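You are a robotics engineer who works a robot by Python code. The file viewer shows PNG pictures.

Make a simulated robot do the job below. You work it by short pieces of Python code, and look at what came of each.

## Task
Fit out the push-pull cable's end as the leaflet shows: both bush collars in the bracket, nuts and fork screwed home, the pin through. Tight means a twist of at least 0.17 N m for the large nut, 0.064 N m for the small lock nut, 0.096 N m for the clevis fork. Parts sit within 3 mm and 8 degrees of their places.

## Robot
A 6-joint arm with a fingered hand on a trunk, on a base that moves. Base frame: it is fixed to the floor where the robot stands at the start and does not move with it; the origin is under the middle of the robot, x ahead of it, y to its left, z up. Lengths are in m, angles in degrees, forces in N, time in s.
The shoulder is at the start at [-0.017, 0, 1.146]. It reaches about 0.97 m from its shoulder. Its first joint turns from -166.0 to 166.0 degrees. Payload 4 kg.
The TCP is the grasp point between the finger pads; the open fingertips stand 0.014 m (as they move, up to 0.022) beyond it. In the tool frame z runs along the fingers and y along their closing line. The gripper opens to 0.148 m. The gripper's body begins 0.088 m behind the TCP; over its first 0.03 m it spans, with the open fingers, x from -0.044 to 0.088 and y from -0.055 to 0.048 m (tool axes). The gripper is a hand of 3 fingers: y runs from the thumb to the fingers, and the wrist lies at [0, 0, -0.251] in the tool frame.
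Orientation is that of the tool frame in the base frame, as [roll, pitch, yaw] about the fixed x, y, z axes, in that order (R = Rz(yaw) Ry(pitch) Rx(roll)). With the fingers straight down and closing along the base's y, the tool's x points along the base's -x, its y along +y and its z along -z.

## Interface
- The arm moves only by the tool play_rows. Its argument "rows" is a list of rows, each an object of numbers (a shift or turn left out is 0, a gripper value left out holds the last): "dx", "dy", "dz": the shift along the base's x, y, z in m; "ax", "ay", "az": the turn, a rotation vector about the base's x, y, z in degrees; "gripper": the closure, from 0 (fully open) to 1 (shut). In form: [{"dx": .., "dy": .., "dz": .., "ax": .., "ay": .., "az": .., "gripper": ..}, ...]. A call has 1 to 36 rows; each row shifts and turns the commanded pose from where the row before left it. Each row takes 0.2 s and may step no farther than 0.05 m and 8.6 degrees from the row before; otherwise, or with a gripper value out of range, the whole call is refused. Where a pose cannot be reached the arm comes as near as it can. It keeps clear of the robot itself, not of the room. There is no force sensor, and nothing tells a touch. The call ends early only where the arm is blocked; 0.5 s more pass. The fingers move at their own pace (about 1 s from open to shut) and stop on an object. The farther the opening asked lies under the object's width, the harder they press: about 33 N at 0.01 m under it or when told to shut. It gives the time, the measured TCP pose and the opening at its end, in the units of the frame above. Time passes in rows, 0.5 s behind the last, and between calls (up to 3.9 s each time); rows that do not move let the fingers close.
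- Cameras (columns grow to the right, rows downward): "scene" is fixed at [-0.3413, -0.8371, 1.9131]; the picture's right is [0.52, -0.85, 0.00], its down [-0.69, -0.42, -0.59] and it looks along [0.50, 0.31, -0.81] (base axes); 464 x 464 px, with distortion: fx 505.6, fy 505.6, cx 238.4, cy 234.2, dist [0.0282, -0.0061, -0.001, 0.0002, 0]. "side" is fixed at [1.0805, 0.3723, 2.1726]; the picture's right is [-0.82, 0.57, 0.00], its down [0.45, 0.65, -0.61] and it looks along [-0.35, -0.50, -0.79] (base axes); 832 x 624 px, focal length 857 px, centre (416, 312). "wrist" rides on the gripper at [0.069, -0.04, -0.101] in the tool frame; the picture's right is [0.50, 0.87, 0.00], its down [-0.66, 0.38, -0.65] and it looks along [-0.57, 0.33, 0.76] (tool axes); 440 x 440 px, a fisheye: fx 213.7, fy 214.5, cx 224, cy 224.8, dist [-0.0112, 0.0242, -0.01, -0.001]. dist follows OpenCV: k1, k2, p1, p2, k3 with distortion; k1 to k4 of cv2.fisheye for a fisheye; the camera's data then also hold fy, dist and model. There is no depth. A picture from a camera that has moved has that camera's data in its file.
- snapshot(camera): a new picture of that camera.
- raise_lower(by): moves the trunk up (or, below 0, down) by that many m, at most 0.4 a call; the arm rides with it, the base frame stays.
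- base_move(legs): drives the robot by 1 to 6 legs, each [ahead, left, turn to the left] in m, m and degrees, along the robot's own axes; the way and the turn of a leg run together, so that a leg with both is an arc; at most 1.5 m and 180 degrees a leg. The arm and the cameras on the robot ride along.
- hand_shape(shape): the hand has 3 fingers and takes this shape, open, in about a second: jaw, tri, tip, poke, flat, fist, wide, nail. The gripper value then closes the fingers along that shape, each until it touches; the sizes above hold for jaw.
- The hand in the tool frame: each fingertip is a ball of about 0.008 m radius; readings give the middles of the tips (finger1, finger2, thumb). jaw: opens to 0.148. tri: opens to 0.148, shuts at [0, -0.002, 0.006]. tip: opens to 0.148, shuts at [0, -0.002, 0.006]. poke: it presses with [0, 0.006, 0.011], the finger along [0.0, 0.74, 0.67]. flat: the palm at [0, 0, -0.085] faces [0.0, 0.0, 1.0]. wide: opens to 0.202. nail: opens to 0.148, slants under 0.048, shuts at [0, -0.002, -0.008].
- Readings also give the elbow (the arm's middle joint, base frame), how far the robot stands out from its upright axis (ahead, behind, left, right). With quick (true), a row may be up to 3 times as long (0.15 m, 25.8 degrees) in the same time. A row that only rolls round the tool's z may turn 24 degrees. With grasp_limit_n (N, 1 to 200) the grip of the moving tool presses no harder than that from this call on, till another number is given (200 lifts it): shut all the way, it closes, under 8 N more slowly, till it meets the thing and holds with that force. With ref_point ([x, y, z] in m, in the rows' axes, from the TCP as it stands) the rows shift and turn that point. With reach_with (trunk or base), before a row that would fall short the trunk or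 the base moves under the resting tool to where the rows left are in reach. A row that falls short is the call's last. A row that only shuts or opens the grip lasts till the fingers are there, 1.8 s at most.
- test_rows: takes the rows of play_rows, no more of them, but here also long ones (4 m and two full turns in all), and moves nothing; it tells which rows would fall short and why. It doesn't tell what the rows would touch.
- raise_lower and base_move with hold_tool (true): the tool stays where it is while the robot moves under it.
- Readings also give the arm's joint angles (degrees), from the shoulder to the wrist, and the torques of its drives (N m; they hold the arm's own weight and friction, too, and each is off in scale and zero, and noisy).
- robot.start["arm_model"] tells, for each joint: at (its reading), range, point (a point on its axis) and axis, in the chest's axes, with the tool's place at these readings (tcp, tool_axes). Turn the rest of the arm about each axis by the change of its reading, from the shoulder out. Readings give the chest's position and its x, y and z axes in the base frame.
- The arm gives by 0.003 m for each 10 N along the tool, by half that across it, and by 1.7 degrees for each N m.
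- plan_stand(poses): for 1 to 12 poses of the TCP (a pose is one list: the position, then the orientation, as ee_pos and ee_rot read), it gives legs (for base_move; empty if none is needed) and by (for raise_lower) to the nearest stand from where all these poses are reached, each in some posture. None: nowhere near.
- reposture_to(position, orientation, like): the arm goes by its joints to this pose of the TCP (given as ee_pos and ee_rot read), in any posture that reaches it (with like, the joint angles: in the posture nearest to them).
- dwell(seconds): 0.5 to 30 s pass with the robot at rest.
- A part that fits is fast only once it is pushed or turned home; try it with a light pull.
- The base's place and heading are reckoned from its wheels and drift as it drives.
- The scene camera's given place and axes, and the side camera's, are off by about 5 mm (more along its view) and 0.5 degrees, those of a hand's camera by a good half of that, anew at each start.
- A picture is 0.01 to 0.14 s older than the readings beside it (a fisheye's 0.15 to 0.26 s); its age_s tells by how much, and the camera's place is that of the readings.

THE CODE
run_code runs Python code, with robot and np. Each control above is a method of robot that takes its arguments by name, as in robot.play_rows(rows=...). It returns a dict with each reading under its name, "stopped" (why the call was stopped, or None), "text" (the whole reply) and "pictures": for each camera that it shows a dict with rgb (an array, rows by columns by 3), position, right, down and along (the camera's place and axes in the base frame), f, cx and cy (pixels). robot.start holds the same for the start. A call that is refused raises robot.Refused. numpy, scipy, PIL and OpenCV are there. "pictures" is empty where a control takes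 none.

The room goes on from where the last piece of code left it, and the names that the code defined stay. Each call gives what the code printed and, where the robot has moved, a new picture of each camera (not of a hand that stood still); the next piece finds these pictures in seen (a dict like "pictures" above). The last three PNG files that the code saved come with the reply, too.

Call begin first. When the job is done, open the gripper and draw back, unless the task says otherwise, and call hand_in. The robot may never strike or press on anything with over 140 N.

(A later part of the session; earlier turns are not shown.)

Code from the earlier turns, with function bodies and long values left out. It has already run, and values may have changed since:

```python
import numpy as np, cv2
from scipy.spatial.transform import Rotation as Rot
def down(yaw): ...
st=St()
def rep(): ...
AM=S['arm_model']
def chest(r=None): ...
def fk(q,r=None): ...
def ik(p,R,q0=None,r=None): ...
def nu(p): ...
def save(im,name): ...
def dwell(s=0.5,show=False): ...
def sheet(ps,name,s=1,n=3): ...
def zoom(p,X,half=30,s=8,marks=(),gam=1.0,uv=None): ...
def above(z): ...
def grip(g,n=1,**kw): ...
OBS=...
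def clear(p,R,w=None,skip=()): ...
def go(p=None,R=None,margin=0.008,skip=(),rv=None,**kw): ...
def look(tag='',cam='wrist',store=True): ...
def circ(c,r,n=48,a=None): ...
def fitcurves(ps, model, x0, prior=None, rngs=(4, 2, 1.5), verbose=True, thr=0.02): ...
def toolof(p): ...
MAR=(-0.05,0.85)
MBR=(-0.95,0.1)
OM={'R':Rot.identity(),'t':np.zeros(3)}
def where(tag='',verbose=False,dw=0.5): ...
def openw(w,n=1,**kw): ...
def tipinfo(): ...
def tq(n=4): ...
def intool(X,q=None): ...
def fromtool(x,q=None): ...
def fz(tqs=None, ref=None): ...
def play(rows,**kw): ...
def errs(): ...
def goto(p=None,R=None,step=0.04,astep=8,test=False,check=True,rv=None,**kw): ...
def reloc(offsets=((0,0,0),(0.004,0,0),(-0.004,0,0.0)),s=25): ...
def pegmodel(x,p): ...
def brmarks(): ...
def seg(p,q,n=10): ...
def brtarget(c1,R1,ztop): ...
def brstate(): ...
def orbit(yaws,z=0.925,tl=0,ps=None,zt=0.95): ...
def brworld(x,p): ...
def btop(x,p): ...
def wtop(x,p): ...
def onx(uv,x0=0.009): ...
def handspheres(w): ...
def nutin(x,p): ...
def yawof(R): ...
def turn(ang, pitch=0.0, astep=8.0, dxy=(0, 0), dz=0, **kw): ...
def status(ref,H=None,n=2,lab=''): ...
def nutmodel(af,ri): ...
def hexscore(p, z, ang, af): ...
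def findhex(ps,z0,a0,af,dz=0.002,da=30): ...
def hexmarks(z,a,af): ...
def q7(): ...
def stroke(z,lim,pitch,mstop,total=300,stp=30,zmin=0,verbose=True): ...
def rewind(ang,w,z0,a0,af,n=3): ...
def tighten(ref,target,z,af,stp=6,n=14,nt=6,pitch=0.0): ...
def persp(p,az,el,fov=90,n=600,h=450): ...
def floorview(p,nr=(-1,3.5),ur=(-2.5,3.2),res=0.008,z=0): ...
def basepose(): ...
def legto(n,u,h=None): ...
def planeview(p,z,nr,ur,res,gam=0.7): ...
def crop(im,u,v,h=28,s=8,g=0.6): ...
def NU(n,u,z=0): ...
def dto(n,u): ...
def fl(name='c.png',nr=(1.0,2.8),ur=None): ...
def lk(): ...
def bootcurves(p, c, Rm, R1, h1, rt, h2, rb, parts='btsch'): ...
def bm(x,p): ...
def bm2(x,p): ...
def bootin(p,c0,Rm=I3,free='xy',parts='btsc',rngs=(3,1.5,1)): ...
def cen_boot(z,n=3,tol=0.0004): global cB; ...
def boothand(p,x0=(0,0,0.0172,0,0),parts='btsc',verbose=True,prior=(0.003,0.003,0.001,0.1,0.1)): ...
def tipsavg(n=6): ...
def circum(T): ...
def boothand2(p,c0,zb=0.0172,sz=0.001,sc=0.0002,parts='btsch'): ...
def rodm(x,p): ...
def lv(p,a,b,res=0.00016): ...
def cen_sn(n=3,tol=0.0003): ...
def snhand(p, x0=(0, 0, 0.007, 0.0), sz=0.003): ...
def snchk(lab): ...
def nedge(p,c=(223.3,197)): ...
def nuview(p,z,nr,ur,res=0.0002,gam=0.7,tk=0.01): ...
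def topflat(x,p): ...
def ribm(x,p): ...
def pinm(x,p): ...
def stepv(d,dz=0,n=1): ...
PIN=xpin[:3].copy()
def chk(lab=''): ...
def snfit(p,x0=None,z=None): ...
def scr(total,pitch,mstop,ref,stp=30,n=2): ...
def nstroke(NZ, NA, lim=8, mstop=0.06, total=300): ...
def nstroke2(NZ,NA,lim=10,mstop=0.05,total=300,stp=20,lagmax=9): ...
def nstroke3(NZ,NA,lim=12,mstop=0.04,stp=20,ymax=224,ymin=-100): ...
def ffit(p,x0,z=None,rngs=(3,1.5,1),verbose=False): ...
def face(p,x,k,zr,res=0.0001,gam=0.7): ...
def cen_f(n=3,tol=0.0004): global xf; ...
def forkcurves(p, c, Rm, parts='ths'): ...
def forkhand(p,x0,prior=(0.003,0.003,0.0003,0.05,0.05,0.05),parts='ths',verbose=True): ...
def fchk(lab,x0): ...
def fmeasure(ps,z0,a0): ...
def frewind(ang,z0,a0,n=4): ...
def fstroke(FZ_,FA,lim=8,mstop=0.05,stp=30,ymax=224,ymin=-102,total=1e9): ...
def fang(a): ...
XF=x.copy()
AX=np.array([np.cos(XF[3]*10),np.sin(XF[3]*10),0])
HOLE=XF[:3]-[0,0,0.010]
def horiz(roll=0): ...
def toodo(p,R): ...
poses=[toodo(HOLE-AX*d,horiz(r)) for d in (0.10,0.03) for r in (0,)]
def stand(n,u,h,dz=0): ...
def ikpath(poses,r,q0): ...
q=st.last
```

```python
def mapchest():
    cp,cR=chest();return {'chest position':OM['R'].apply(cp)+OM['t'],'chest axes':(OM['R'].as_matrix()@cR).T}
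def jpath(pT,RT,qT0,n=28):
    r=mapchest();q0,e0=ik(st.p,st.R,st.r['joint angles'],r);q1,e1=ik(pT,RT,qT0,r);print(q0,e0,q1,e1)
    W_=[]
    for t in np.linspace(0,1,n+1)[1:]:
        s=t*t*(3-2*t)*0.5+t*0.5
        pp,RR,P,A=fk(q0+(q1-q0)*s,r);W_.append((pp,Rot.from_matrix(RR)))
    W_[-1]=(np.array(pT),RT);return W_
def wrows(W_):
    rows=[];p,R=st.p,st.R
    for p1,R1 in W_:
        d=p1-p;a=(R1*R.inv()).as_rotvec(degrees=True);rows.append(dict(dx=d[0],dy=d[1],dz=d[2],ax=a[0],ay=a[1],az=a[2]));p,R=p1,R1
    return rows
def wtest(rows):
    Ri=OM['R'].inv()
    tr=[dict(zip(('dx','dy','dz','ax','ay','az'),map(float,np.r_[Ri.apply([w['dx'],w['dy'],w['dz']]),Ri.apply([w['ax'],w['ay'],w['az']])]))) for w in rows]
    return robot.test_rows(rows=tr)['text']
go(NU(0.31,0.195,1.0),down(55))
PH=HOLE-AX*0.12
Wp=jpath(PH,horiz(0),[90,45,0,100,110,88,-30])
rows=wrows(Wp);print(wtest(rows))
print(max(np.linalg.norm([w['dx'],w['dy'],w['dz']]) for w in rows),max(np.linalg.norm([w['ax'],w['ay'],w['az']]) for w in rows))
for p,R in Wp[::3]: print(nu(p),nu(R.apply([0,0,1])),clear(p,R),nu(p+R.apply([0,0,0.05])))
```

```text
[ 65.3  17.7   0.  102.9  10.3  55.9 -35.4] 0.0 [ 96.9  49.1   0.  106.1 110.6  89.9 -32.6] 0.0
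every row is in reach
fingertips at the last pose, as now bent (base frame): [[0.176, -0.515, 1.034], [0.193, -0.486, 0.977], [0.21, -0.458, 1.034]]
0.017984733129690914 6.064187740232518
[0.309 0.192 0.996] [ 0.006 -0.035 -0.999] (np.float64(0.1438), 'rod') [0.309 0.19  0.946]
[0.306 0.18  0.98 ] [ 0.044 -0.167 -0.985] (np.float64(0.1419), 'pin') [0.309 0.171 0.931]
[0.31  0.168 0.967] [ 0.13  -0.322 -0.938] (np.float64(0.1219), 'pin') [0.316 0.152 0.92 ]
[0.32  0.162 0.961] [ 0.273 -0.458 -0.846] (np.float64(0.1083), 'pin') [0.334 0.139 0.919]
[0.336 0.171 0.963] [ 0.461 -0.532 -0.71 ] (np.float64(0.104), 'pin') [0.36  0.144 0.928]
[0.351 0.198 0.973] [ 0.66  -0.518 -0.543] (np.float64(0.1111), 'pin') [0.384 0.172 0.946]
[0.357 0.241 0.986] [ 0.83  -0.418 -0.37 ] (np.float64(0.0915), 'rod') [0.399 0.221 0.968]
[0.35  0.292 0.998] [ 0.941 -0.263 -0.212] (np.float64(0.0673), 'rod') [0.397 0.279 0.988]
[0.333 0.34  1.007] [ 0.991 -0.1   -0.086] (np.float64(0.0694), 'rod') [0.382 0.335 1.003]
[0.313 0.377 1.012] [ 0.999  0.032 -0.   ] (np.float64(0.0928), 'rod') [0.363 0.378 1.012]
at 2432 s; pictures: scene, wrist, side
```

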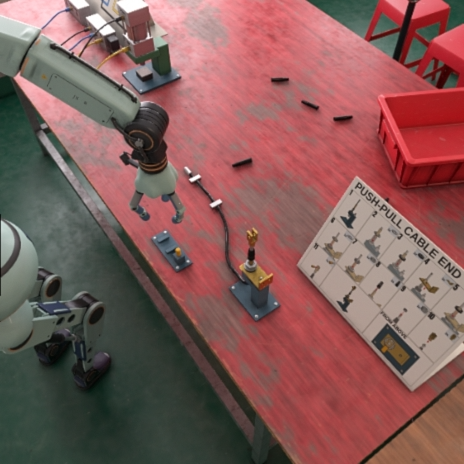

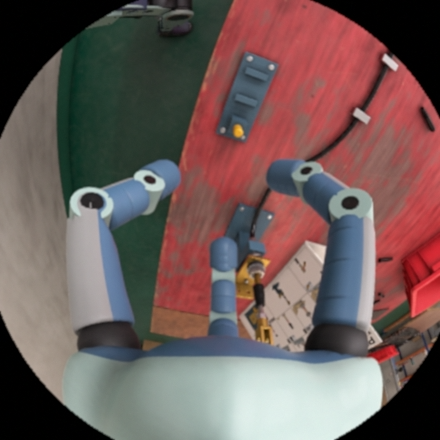

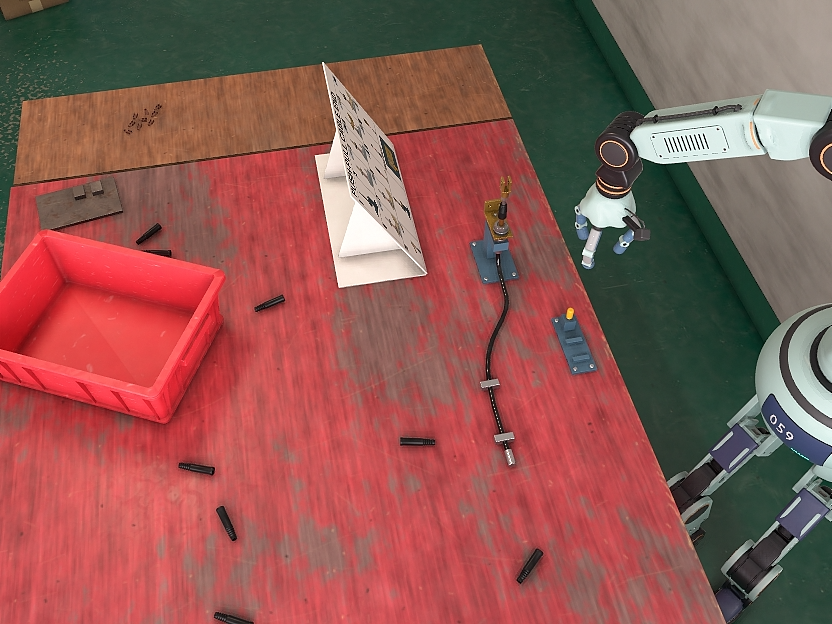

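```python
pStart,RStart=st.p.copy(),st.R
play(rows);rep();print(errs())
t,R=where(verbose=True);print(t-PH,(R*horiz(0).inv()).as_rotvec(degrees=True))
FR=Rot.from_rotvec([0,0,XF[3]*10])
PHs=[st.last]
goto(HOLE-AX*0.05,horiz(0),step=0.015);t,R=where(verbose=True);print(t-st.p,(R*horiz(0).inv()).as_rotvec(degrees=True));PHs.append(st.last)
sheet([zoom(p,HOLE-[0,0,0.01],45,6,gam=0.8,marks=[c[0] for c in forkcurves(p,XF[:3],FR,'th')]) for p in PHs],'a.png',n=2)
```

```text
t 2438.3 pos [0.1876, -0.484, 1.013] rot [-90.0, -60.0, -120.2] w 0.0608 | cmd [ 0.138  -0.4699  1.0124] [ -90.   -60.  -115.2] 
  q [96.9, 49.2, 0.0, 105.7, 110.6, 89.9, -32.3] tq [3.22, -20.83, 0.15, -4.0, 0.61, 1.03, 0.0] tips [[0.0326, 0.0188, 0.0064], [-0.033, 0.0193, 0.0064], [-0.0002, -0.0378, 0.0062]]
(array([-0.0008, -0.0016, -0.0001]), array([0.    , 0.    , 0.1147]))
loc n 240 d [-1.83 -0.67  0.28] [-0.06  0.13 -0.06] med 0.08
[ 0.0003 -0.0017  0.0021] [-0.0316  0.0291  0.0619]
loc n 194 d [-0.64  0.46  0.18] [ 0.04  0.05 -0.14] med 0.07
[0.0005 0.0002 0.0033] [-0.0268  0.0482  0.0574]
at 2441 s; pictures: scene, wrist, side, a.png
```

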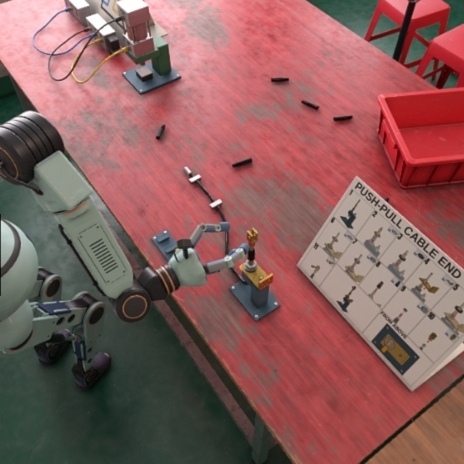

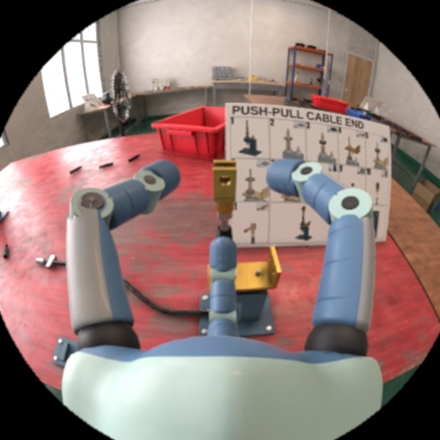

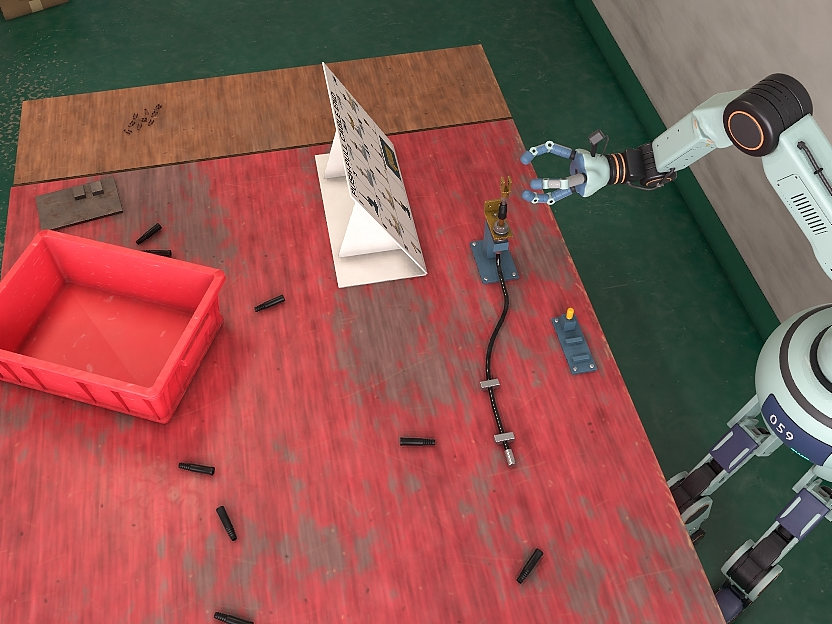

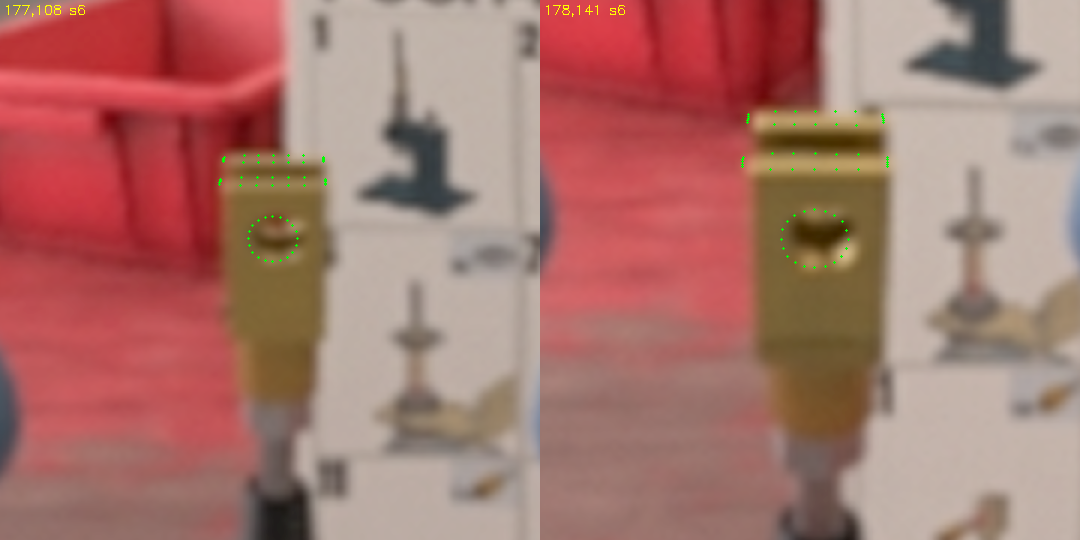

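```python
goto(PH,horiz(0),step=0.02)
Wb=[w for w in Wp[::-1][1:]]+[(pStart,RStart)]
play(wrows(Wb));rep()
go([PIN[0],PIN[1],0.87],down(55))
openw(0.028);dwell(1.0);print(tipinfo())
def pinfit(p,x0): 
    x=fitcurves([p],lambda x,p:pinm(np.r_[x[:2],PIN[2],0.0066],p),x0[:2],rngs=(3,1.5,1),verbose=False);return np.r_[x,PIN[2]]
def cen_p(n=3,tol=0.0004):
    for k in range(n+1):
        t,R=where();x=pinfit(st.last,PIN);d=x[:2]-t[:2];print('off',(d*1000).round(2),'z',t[2].round(4),st.last['n'],x)
        if np.hypot(*d)<tol or k==n: break
        play([dict(dx=0.8*d[0],dy=0.8*d[1])])
    return x
goto([PIN[0],PIN[1],0.842],step=0.01);cen_p(2)
goto([st.p[0],st.p[1],0.8155],step=0.006);x=cen_p(3)
save(zoom(st.last,PIN-[0,0,0.012],50,7,gam=0.7,marks=[c[0] for c in pinm(np.r_[x,0.0066],st.last)]),'a.png');rep()
```

```text
t 2448.1 pos [0.272, -0.322, 1.0022] rot [179.7, 0.2, 49.9] w 0.0608 | cmd [ 0.2074 -0.3018  1.    ] [-180.   -0.   55.] 
  q [65.2, 17.7, 0.0, 102.8, 10.2, 55.7, -35.3] tq [2.08, -16.36, 0.09, -5.8, -0.06, 0.04, -0.01] tips [[0.0326, 0.0188, 0.0064], [-0.033, 0.0193, 0.0064], [-0.0002, -0.0378, 0.0062]]
w 0.0270 r [21.4 21.4 21.8] z [5.3 6.1 5.3]
off [-0.11  0.63] z 0.8428 124 [ 0.2281 -0.3103  0.8199]
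off [0.05 1.16] z 0.8426 122 [ 0.2284 -0.3099  0.8199]
off [ 0.67 -0.11] z 0.844 124 [ 0.2283 -0.3099  0.8199]
off [ 0.2  -1.11] z 0.8169 77 [ 0.2281 -0.3108  0.8199]
off [ 0.52 -0.02] z 0.8171 81 [ 0.2281 -0.311   0.8199]
off [ 0.52 -0.03] z 0.8172 81 [ 0.228  -0.311   0.8199]
off [-0.07 -0.4 ] z 0.8178 80 [ 0.2281 -0.3112  0.8199]
t 2459.6 pos [0.2927, -0.3334, 0.8176] rot [179.7, 0.2, 49.9] w 0.027 | cmd [ 0.2291 -0.3101  0.8155] [-180.    0.   55.] 
  q [60.3, 37.2, 0.0, 105.1, 14.6, 33.6, -36.8] tq [2.61, -19.63, 0.03, -4.24, 0.0, 0.05, 0.02] tips [[0.0186, 0.0106, 0.0053], [-0.0189, 0.0101, 0.0061], [0.0002, -0.0218, 0.0053]]
at 2460 s; pictures: scene, wrist, side, a.png
```

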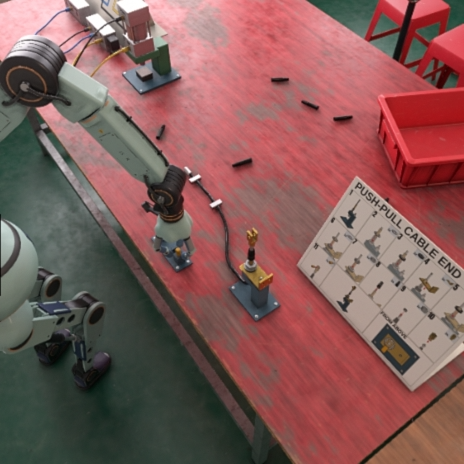

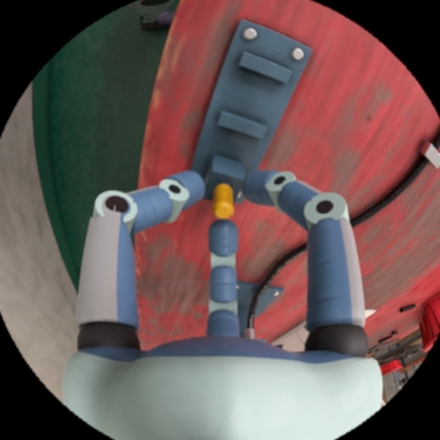

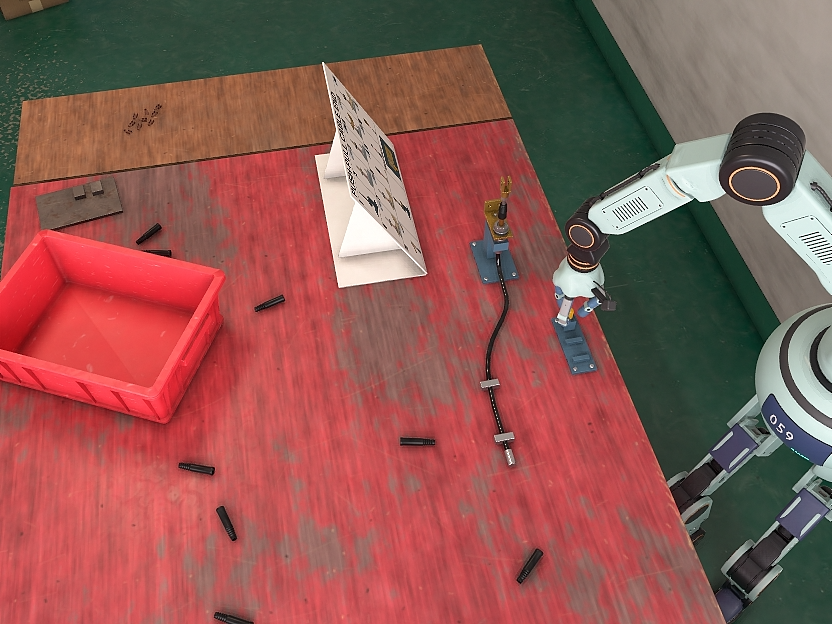

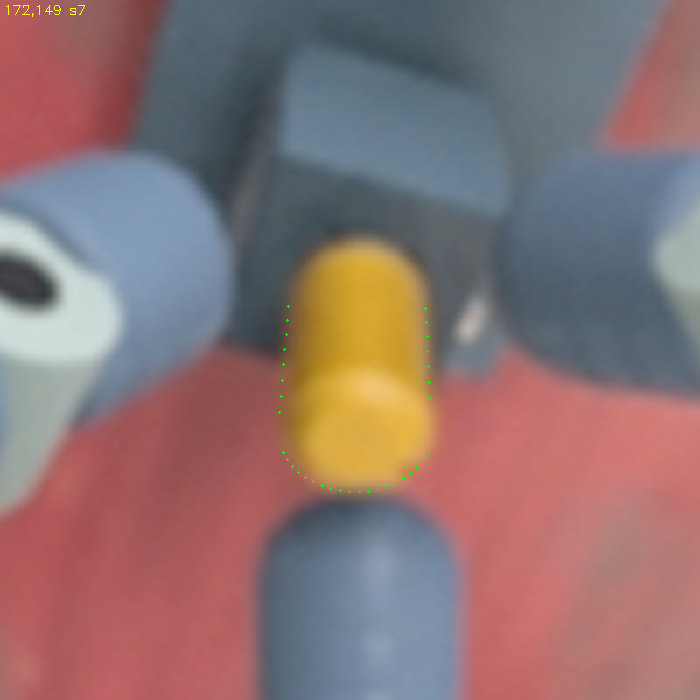

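```python
play([dict(dz=-0.002)]);x=cen_p(0);Hp0=intool(x);print('top in tool',Hp0)
ref=tq(3)
grip(1.0,grasp_limit_n=6);F,M=status(ref,lab='6N')
grip(1.0,grasp_limit_n=12);F,M=status(ref,lab='12N')
ims=[zoom(st.last,fromtool([0,0,0.015]),40,6,gam=0.7)]
for i in range(5):
    play([dict(dz=0.002)]*4);F,M=status(ref,lab=str(i));ims.append(zoom(st.last,fromtool([0,0,0.015]),40,6,gam=0.7))
    if abs(F[2])>7: break
sheet(ims,'a.png',n=3)
```

```text
off [-0.31 -0.47] z 0.816 79 [ 0.2281 -0.3109  0.8199]
top in tool [-0.0006  0.     -0.004 ]
6N q7 -36.7 yaw 55.0/55.0 cmdz 0.8135 z 0.8160 xy [-18.1 210.4] F [-0.  -0.2 -0.3] M7 -0.008 w 0.0099 r [12.3 12.3 13.4] z [6.  5.9 4.3]
12N q7 -36.7 yaw 55.1/55.0 cmdz 0.8135 z 0.8160 xy [-18.1 210.3] F [-0.3 -0.1 -0.2] M7 -0.013 w 0.0102 r [11.3 11.2 11.7] z [5.7 5.2 4.9]
0 q7 -36.5 yaw 55.0/55.0 cmdz 0.8215 z 0.8230 xy [-17.9 210.2] F [-0.2  0.   0.2] M7 0.002 w 0.0102 r [11.3 11.2 11.7] z [5.7 5.2 4.9]
1 q7 -36.4 yaw 55.0/55.0 cmdz 0.8295 z 0.8310 xy [-18.6 210.2] F [-0.4  0.8  0.3] M7 -0.003 w 0.0104 r [11.7 12.7 11.7] z [6.  7.1 4.9]
2 q7 -36.1 yaw 55.0/55.0 cmdz 0.8375 z 0.8386 xy [-18.3 210.1] F [-0.6  1.3  0.6] M7 -0.003 w 0.0104 r [11.7 12.7 11.7] z [6.  7.1 4.9]
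3 q7 -35.8 yaw 55.0/55.0 cmdz 0.8455 z 0.8478 xy [-18.5 210.3] F [-1.   1.5  0.8] M7 -0.013 w 0.0104 r [11.7 12.7 11.7] z [6.  7.1 4.9]
4 q7 -35.8 yaw 55.0/55.0 cmdz 0.8535 z 0.8548 xy [-19.6 209.4] F [-1.   1.8  0.7] M7 -0.018 w 0.0104 r [11.7 12.7 11.7] z [6.  7.1 4.9]
at 2476 s; pictures: scene, wrist, side, a.png
```

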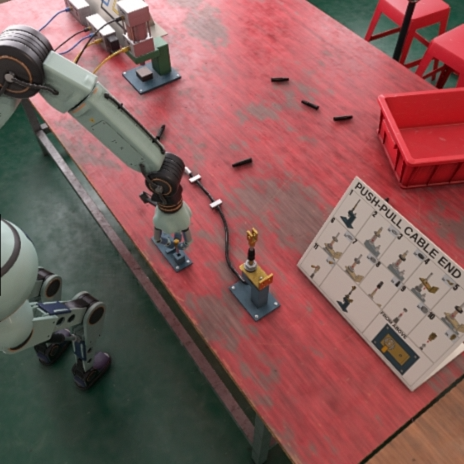

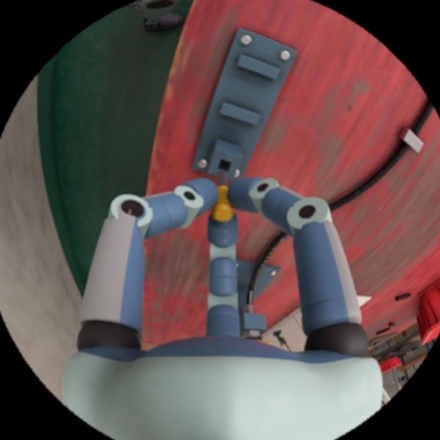

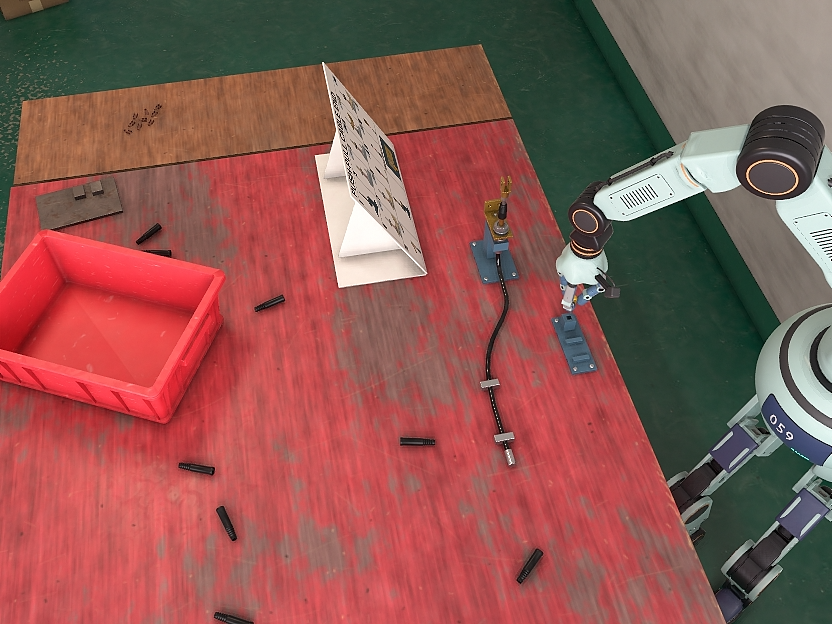

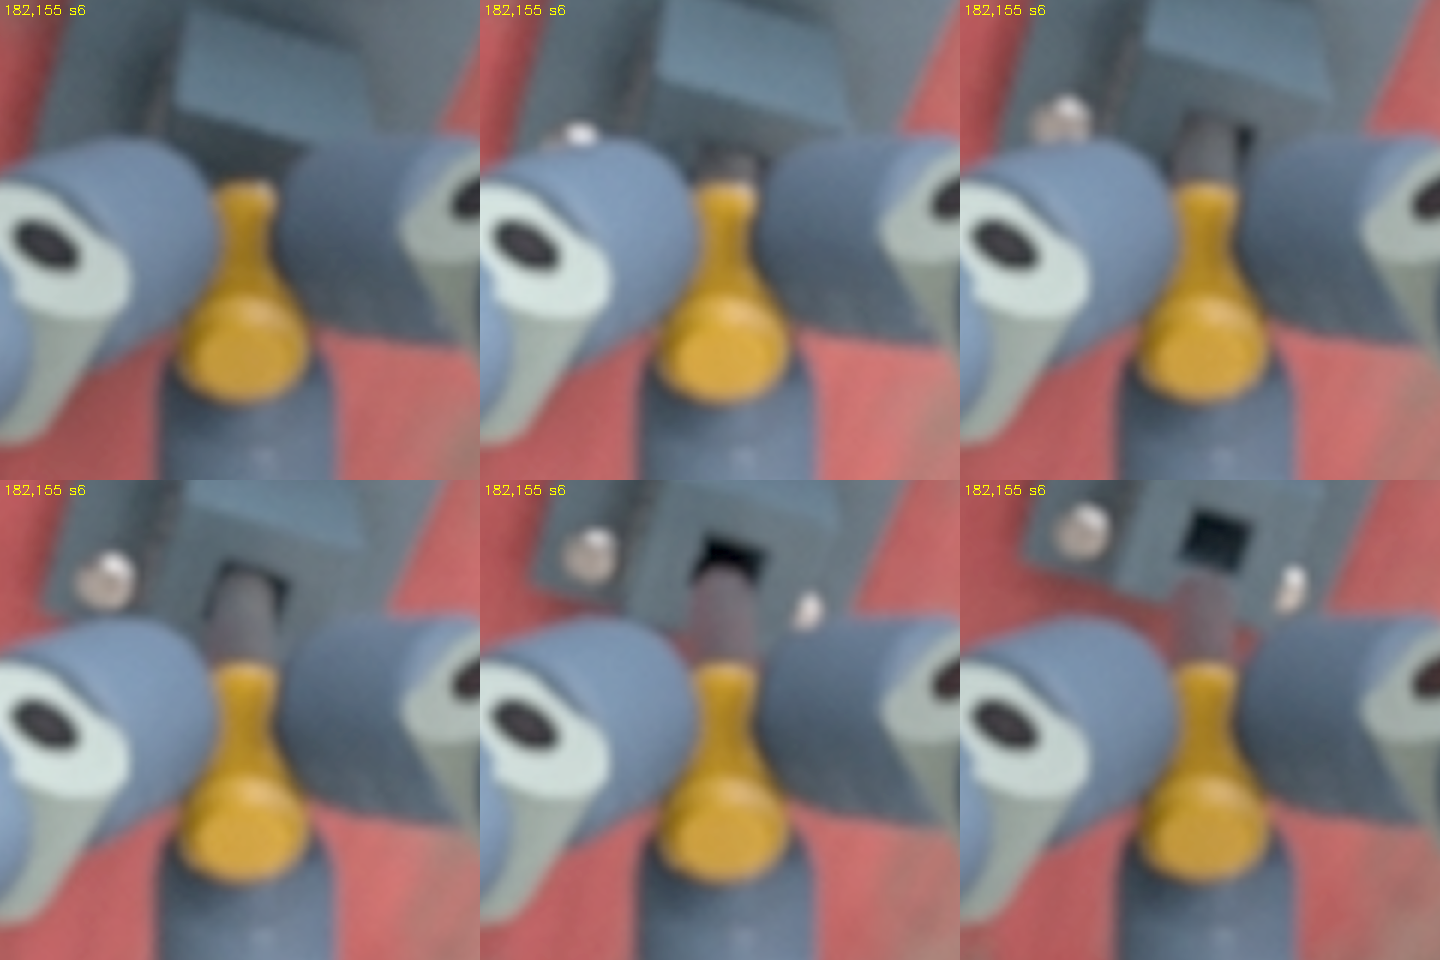

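```python
PL=0.0533
def pincurves(p,c,Rm,L=PL,parts='thse',rs=0.004,lh=0.024):
    # c: centre of the handle's end; Rm z: along the pin toward its tip
    T=lambda P:Rm.apply(P)+c;cam=Rm.inv().apply(p['position']-c);az=np.arctan2(cam[1],cam[0]);d=np.hypot(*cam[:2]);o=[]
    def ring(r,z,a): return (T(circ([0,0,z],r,a=a)),T(circ([0,0,z],r+0.0005,a=a)),0)
    if 't' in parts: o.append(ring(0.0065,0.0012,az+np.radians(np.linspace(95,265,16))))
    if 'h' in parts: o.append(ring(0.0065,lh,az+np.radians(np.linspace(-25,25,7))))
    if 'e' in parts: o.append(ring(rs,L-0.001,az+np.radians(np.linspace(-55,55,9))))
    if 's' in parts:
        for sg in(1,-1):
            a=az+sg*np.arccos(rs/d);e=np.array([np.cos(a),np.sin(a),0]);P=np.linspace(0.042,L-0.002,8)[:,None]*[0,0,1]+rs*e
            o.append((T(P),T(P+0.0005*e),0))
    return o
def pinhand(p,x0,parts='tse',verbose=True,sz=0.0002):
    t,R=toolof(p)
    m=lambda x,p:pincurves(p,t+R.apply(x[:3]),R*Rot.from_rotvec([x[3]*10,x[4]*10,0]),parts=parts)
    x=fitcurves([p],m,x0,prior=[0.003,0.003,sz,0.01,0.01],rngs=(3,1.5,1),verbose=False,thr=0.012)
    tip=x[:3]+Rot.from_rotvec([x[3]*10,x[4]*10,0]).apply([0,0,PL])
    if verbose: print(' pin end',(x[:3]*1000).round(1),'tilt',np.degrees(x[3:]*10).round(1),'tip',(tip*1000).round(1))
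    return x,tip,[c[0] for c in m(x,p)]
ims=[]
def pchk(lab,x0):
    where();q=st.last;print(lab,tipinfo());x,tip,mk=pinhand(q,x0);ims.append(zoom(q,fromtool([0,0,0.02]),32,7,gam=0.8,marks=mk));return x,tip
xp_,tip=pchk('a',np.r_[Hp0,0,0])
go([st.p[0],st.p[1],0.92],step=0.015)
go(pStart,RStart,step=0.02);xp_,tip=pchk('b',xp_)
play(wrows(Wp));xp_,tip=pchk('c',xp_)
goto(HOLE-AX*0.085,horiz(0),step=0.01);xp_,tip=pchk('d',xp_)
sheet(ims,'a.png',n=4);rep()
```

```text
a w 0.0104 r [11.7 12.7 11.7] z [6.  7.1 4.9]
 pin end [-0.9  0.4 -4. ] tilt [ 0.4 -0.4] tip [-1.3  0.  49.3]
b w 0.0104 r [11.7 12.7 11.7] z [6.  7.1 4.9]
 pin end [-0.9  0.4 -4. ] tilt [-0.2 -2. ] tip [-2.7  0.5 49.3]
c w 0.0091 r [11.7 11.4 11.7] z [6.  5.  4.9]
 pin end [-0.   0.7 -3.9] tilt [ 1.  -3.8] tip [-3.5 -0.3 49.2]
d w 0.0091 r [11.7 11.4 11.7] z [6.  5.  4.9]
 pin end [-0.2  0.8 -4. ] tilt [ 1.1 -3.5] tip [-3.5 -0.3 49.2]
t 2488.2 pos [0.2189, -0.5013, 1.0152] rot [-90.0, -59.9, -120.2] w 0.0091 | cmd [ 0.1697 -0.4847  1.0124] [ -90.   -60.  -115.2] 
  q [93.1, 49.4, 0.0, 103.4, 114.0, 87.5, -30.9] tq [3.37, -21.33, 0.07, -4.03, 0.58, 1.01, 0.0] tips [[0.01, 0.0061, 0.006], [-0.0102, 0.0051, 0.005], [-0.0003, -0.0117, 0.0049]]
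at 2488 s; pictures: scene, wrist, side, a.png
```

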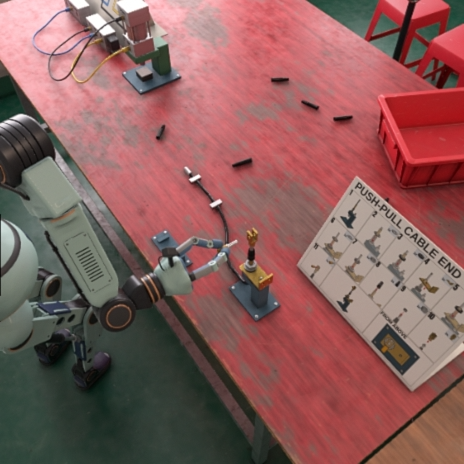

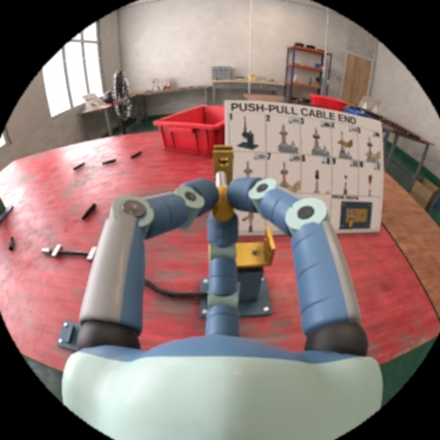

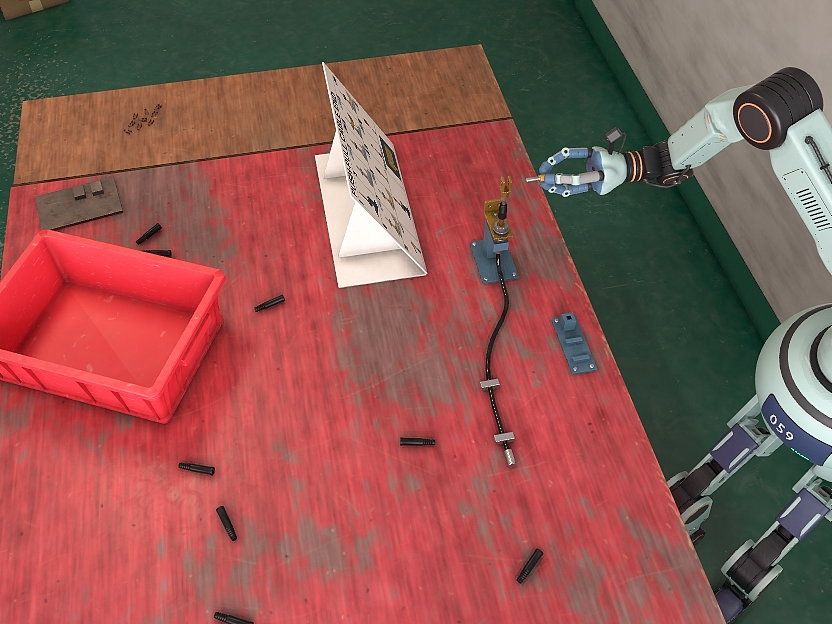

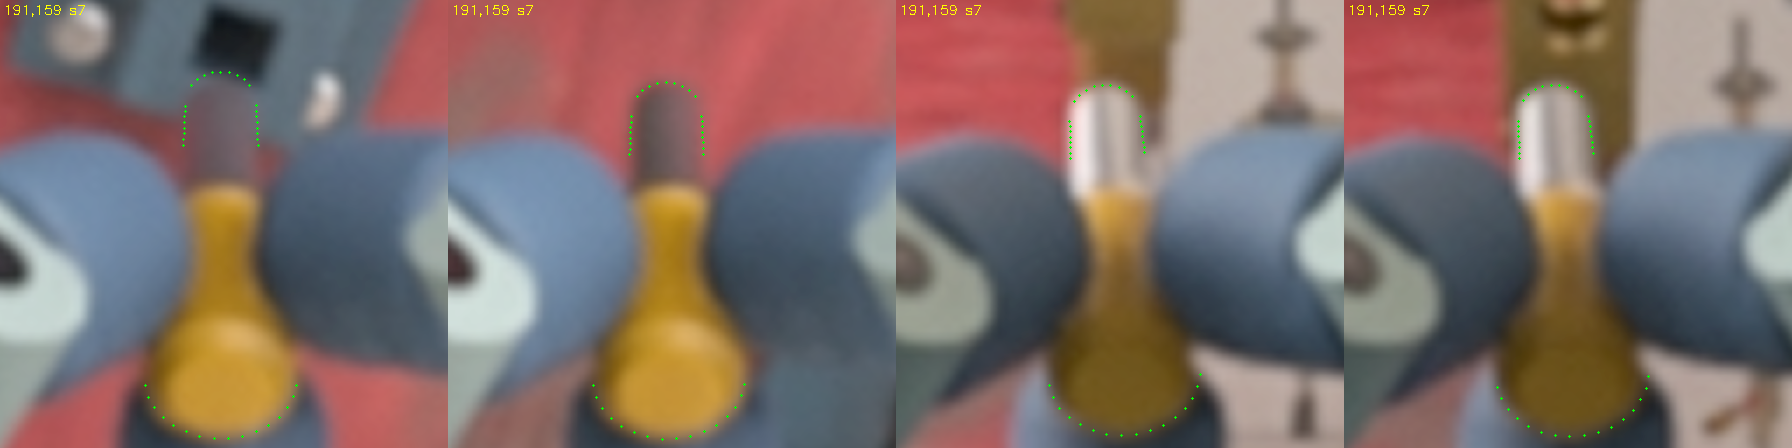

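```python
RO=[]
def avgpic(cam,n=3):
    ps=[look('',cam,store=False) for i in range(n)];p=dict(ps[0]);p['rgb']=np.mean([q['rgb'] for q in ps],0).round().astype(np.uint8);return p
cur=0
for roll in (0,90,180,-90):
    goto(HOLE-AX*0.095,horiz(roll),rv=AX*(roll-cur));cur=roll
    t,R=where();RO.append((roll,t,R,avgpic('side'),avgpic('scene'),st.last));print(roll,st.last['n'],(t-st.p).round(4),(R*st.R.inv()).as_rotvec(degrees=True).round(2))
goto(HOLE-AX*0.095,horiz(0),rv=AX*90.)
sheet([zoom(r[3],None,22,9,uv=(533,180),gam=0.8) for r in RO]+[zoom(r[4],None,22,9,uv=(230,244),gam=0.8) for r in RO],'a.png',n=4)
sheet([zoom(r[5],fromtool([0,0,0.02],r[5]),32,6,gam=0.8) for r in RO],'b.png',n=4)
```

```text
0 111 [ 0.0006 -0.0008  0.0024] [ 0.02  0.05 -0.02]
90 84 [ 0.0007 -0.0006  0.0026] [0.02 0.03 0.16]
few matches 0
180 0 [ 0.0007 -0.0012  0.0031] [-0.12 -0.01  0.01]
-90 182 [ 0.0004 -0.0009  0.0033] [ 0.13  0.55 -0.15]
at 2506 s; pictures: scene, wrist, side, a.png, b.png
```

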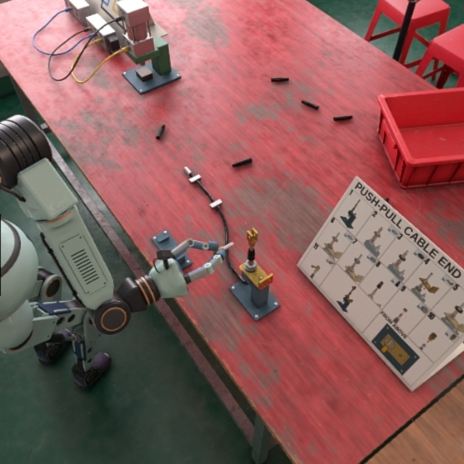

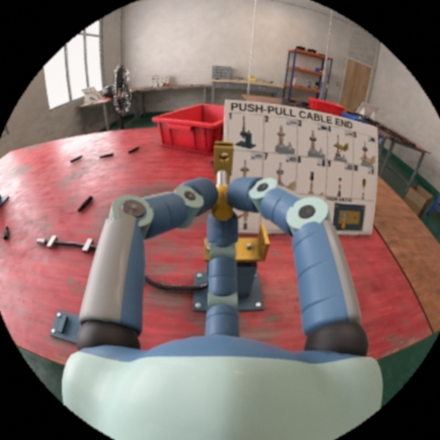

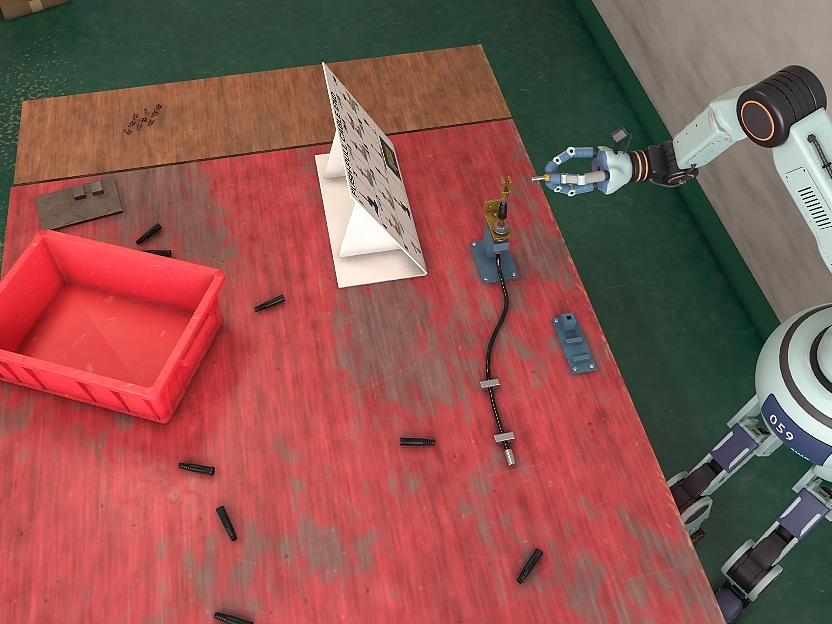

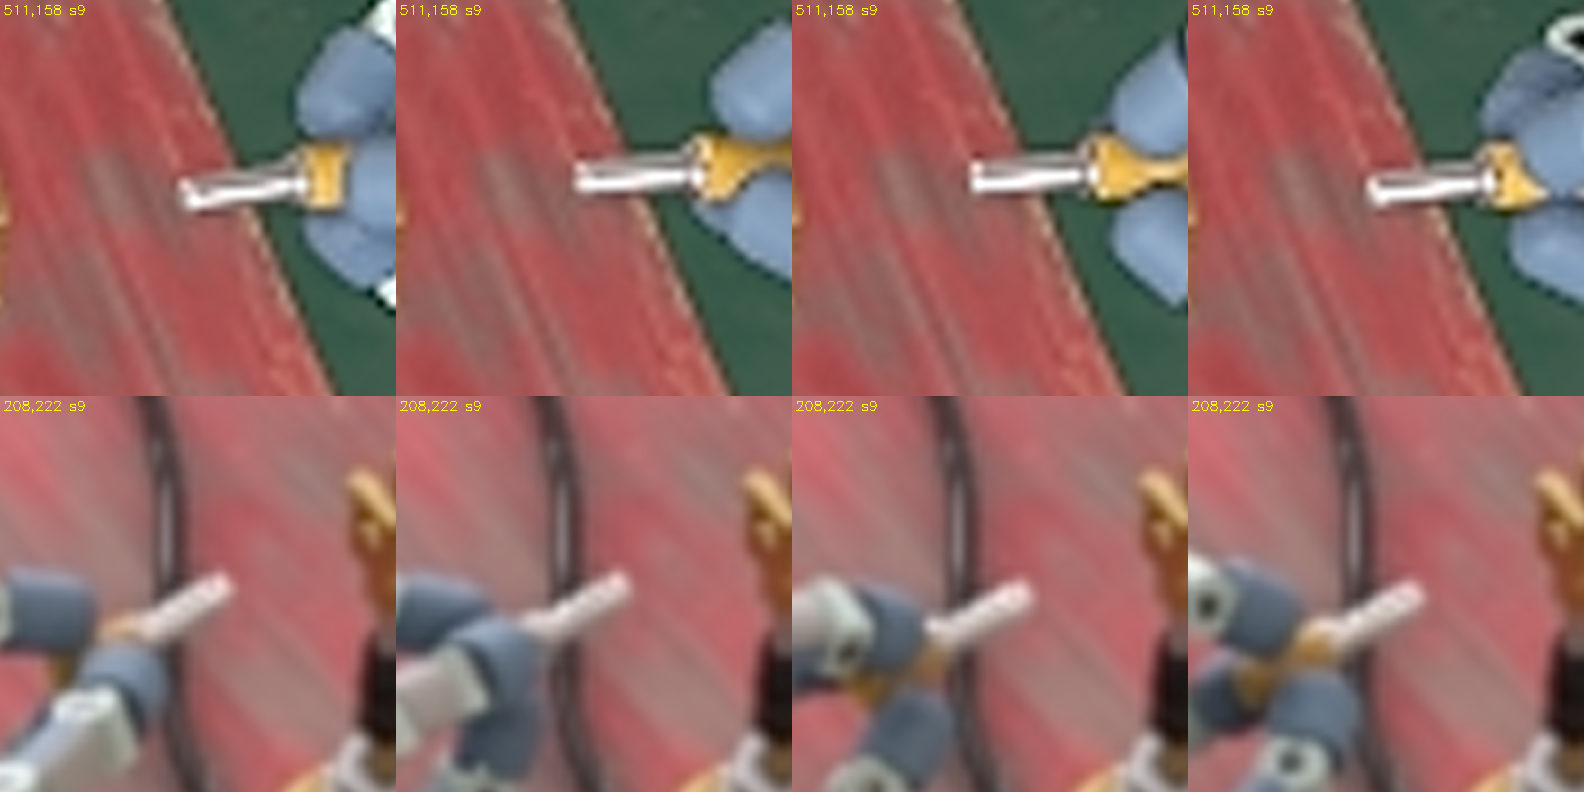

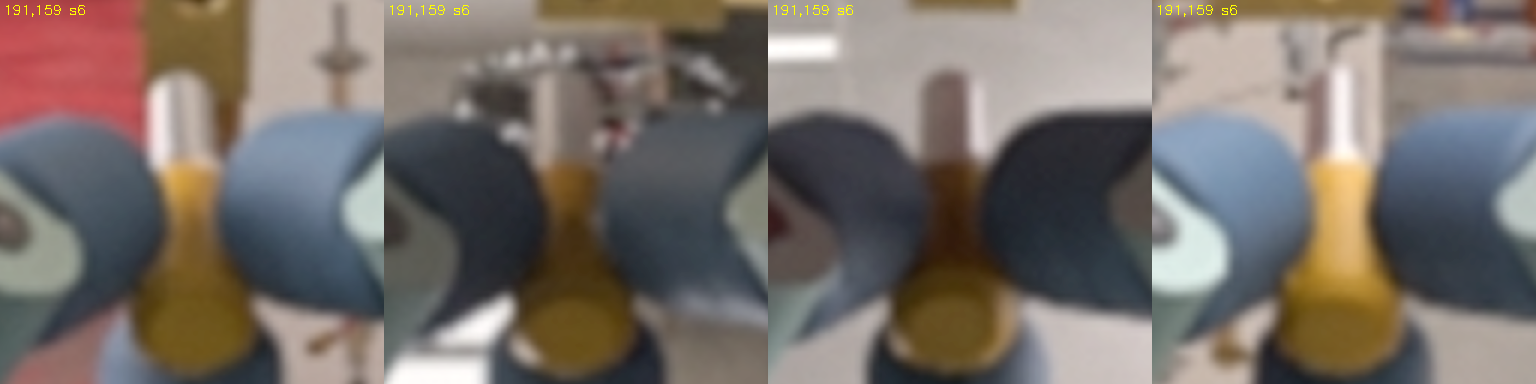

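```python
UPt=np.array([np.cos(np.radians(-30)),np.sin(np.radians(-30)),0]);RTt=np.array([0.5,np.sqrt(3)/2,0])
LEFT=np.cross([0,0,1],AX)
Htip=-0.0017*RTt-0.0006*UPt+np.array([0,0,0.047])
RP=Rot.from_rotvec([0,0,-2.0],degrees=True)*horiz(0)
def forkfront(p,c):
    o=forkcurves(p,c,FR,'t')
    for sg in (1,-1):
        P=c-AX*0.009+sg*LEFT*0.009+np.linspace(-0.003,-0.016,8)[:,None]*[0,0,1];o.append((P,P+sg*LEFT*0.0005,0))
    return o
def forkrel(q):
    x=fitcurves([q],lambda x,p:forkfront(p,XF[:3]+x[0]*LEFT+[0,0,x[1]]),[0,0],rngs=(2.5,1.5,1),verbose=False)
    return XF[:3]+x[0]*LEFT+[0,0,x[1]]
def pstate(lab='',ref=None,n=2):
    t,R=where();q=st.last;c=forkrel(q);h=c-[0,0,0.010];tp=t+R.apply(Htip);d=tp-h
    F=fz(tq(n),ref) if ref is not None else np.zeros(6)
    print(lab,f'depth {(d@AX+0.009)*1000:.1f} left {d@LEFT*1000:.2f} up {d[2]*1000:.2f} | forkoff {((c-XF[:3])@LEFT*1000):.2f} {(c-XF[:3])[2]*1000:.2f} n {q["n"]} | F ax {F[:3]@AX:.1f} left {F[:3]@LEFT:.1f} up {F[2]:.1f} |',tipinfo())
    ims.append(zoom(q,h-AX*0.009,26,7,gam=0.8,marks=[k[0] for k in forkcurves(q,c,FR,'th')]))
    return d,F
ims=[]
goto(HOLE-AX*(0.009+0.008)-RP.apply(Htip)-[0,0,0.0027],RP,step=0.008)
for i in range(4):
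    d,F=pstate(str(i))
    e=-(d@LEFT)*LEFT-[0,0,d[2]];e=e*0.8
    if np.linalg.norm(e)<0.00025: break
    play([dict(dx=e[0],dy=e[1],dz=e[2])])
x_,tip_,mk=pinhand(st.last,xp_);print('tip right',tip_@RTt,'up',tip_@UPt)
sheet(ims,'a.png',n=4)
```

```text
0 depth -7.8 left -0.65 up -0.38 | forkoff -0.72 -0.18 n 121 | F ax 0.0 left 0.0 up 0.0 | w 0.0092 r [11.1 11.6 11.6] z [6.8 5.8 5.1]
1 depth -7.4 left 0.13 up 0.50 | forkoff -0.58 -0.11 n 114 | F ax 0.0 left 0.0 up 0.0 | w 0.0092 r [11.1 11.6 11.6] z [6.8 5.8 5.1]
2 depth -6.8 left 0.92 up 0.66 | forkoff -0.57 -0.26 n 123 | F ax 0.0 left 0.0 up 0.0 | w 0.0092 r [11.1 11.6 11.6] z [6.8 5.8 5.1]
3 depth -6.9 left 0.19 up -0.56 | forkoff -0.57 -0.08 n 115 | F ax 0.0 left 0.0 up 0.0 | w 0.0092 r [11.1 11.6 11.6] z [6.8 5.8 5.1]
 pin end [-0.   0.1 -4. ] tilt [ 0.1 -1.8] tip [-1.8  0.  49.3]
tip right -0.0008651145728106117 up -0.0015246152851249126
at 2511 s; pictures: scene, wrist, side, a.png
```

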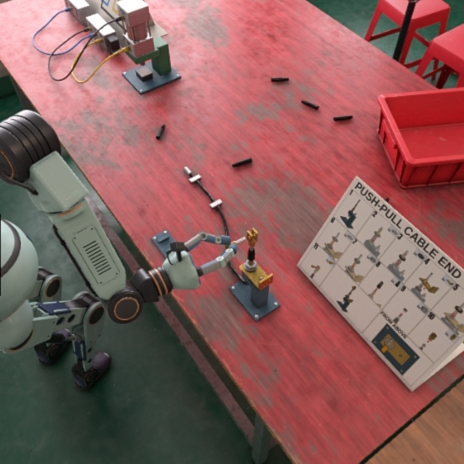

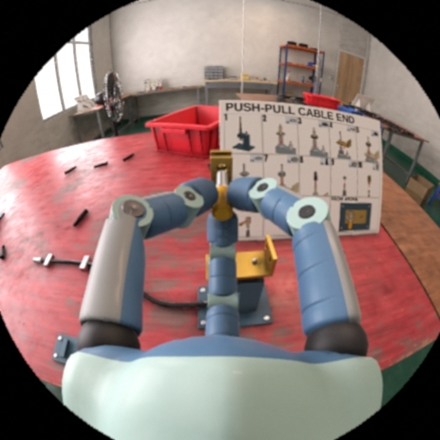

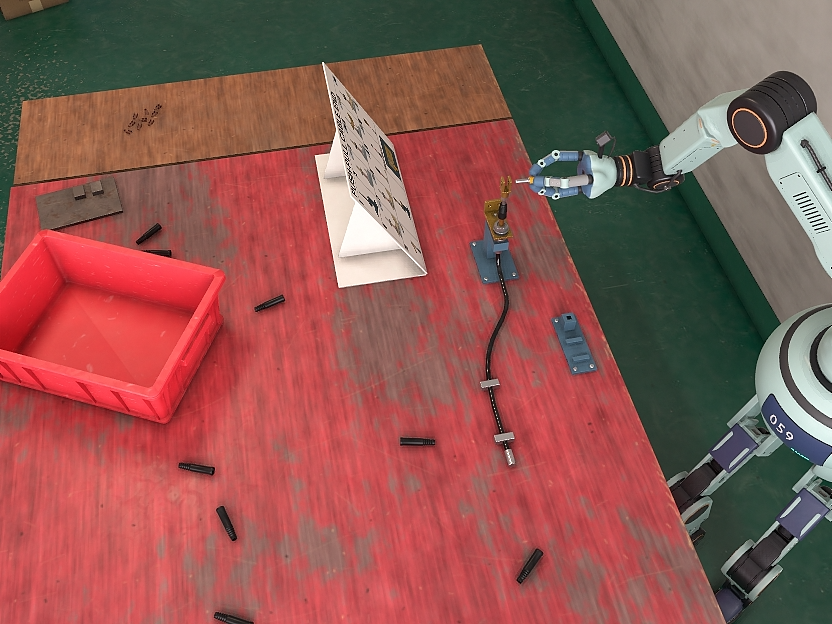

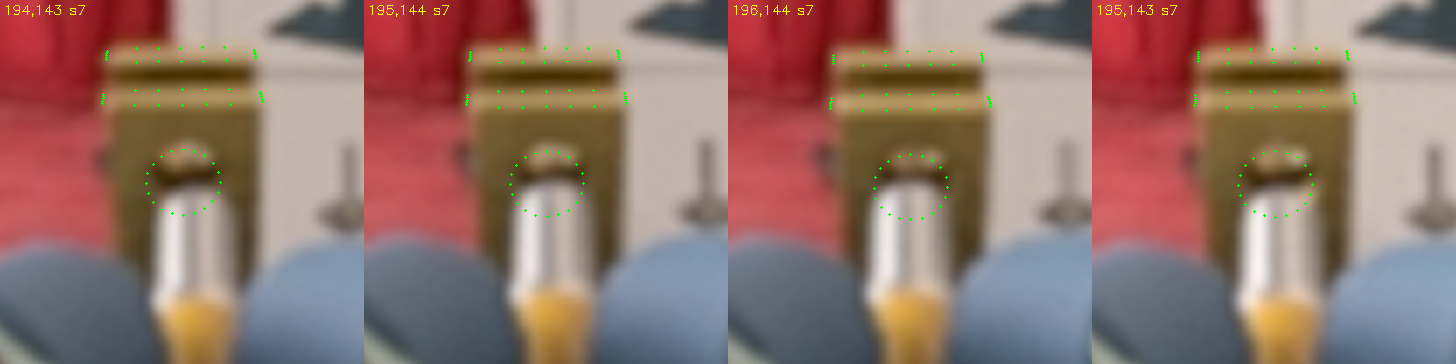

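```python
Htip=-0.0011*RTt-0.0006*UPt+np.array([0,0,0.047])
play([dict(az=0.8)])
ims=[];ref=tq(4);d,F=pstate('s',ref)
def padv(dmax,step=0.0015,fmax=2.5,gain=0.6,n=30,corr_=True):
    global d,F
    for i in range(n):
        e=(-(d@LEFT)*LEFT-[0,0,d[2]])*gain*corr_+AX*step
        play([dict(dx=e[0],dy=e[1],dz=e[2])]);d,F=pstate(str(i),ref)
        if -(F[:3]@AX)>fmax: return False
        if d@AX+0.009>dmax: return True
ok=padv(0.004);print(ok)
sheet(ims[-8:],'a.png',n=4)
```

```text
s depth -7.3 left -1.16 up 0.61 | forkoff -0.96 -0.14 n 122 | F ax -0.1 left 0.1 up -0.1 | w 0.0100 r [11.1 12.7 11.6] z [6.8 6.1 5.1]
0 depth -5.0 left -0.26 up 0.44 | forkoff -0.48 -0.04 n 113 | F ax -0.1 left -0.0 up -0.1 | w 0.0100 r [11.1 12.7 11.6] z [6.8 6.1 5.1]
1 depth -4.1 left 0.01 up -0.34 | forkoff -0.49 -0.48 n 110 | F ax 0.1 left -0.4 up -0.3 | w 0.0091 r [11.1 11.3 11.6] z [6.8 6.2 5.1]
2 depth -2.7 left -0.50 up -0.63 | forkoff -0.93 -0.07 n 117 | F ax 0.0 left -0.1 up -0.3 | w 0.0097 r [11.1 11.3 11.6] z [6.8 6.2 5.1]
3 depth -1.4 left 0.21 up -0.05 | forkoff -0.70 -0.03 n 111 | F ax -0.2 left -0.3 up -0.3 | w 0.0097 r [11.1 11.3 11.6] z [6.8 6.2 5.1]
4 depth 0.5 left 0.15 up -0.13 | forkoff -0.38 -0.14 n 110 | F ax -0.1 left 0.2 up -0.2 | w 0.0097 r [11.1 11.3 11.6] z [6.8 6.2 5.1]
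5 depth 1.1 left -0.56 up 0.20 | forkoff -0.19 -0.39 n 110 | F ax -0.1 left 0.0 up -0.3 | w 0.0103 r [11.1 11.3 11.6] z [6.8 6.2 5.1]
6 depth 2.7 left 0.18 up -0.17 | forkoff -0.74 -0.34 n 117 | F ax -0.3 left 0.1 up -0.4 | w 0.0095 r [11.1 12.1 11.6] z [6.8 4.9 5.1]
7 depth 4.6 left 0.10 up -0.06 | forkoff -0.54 -0.39 n 110 | F ax -0.1 left -0.3 up -0.3 | w 0.0095 r [11.1 12.1 11.6] z [6.8 4.9 5.1]
True
at 2527 s; pictures: scene, wrist, side, a.png
```

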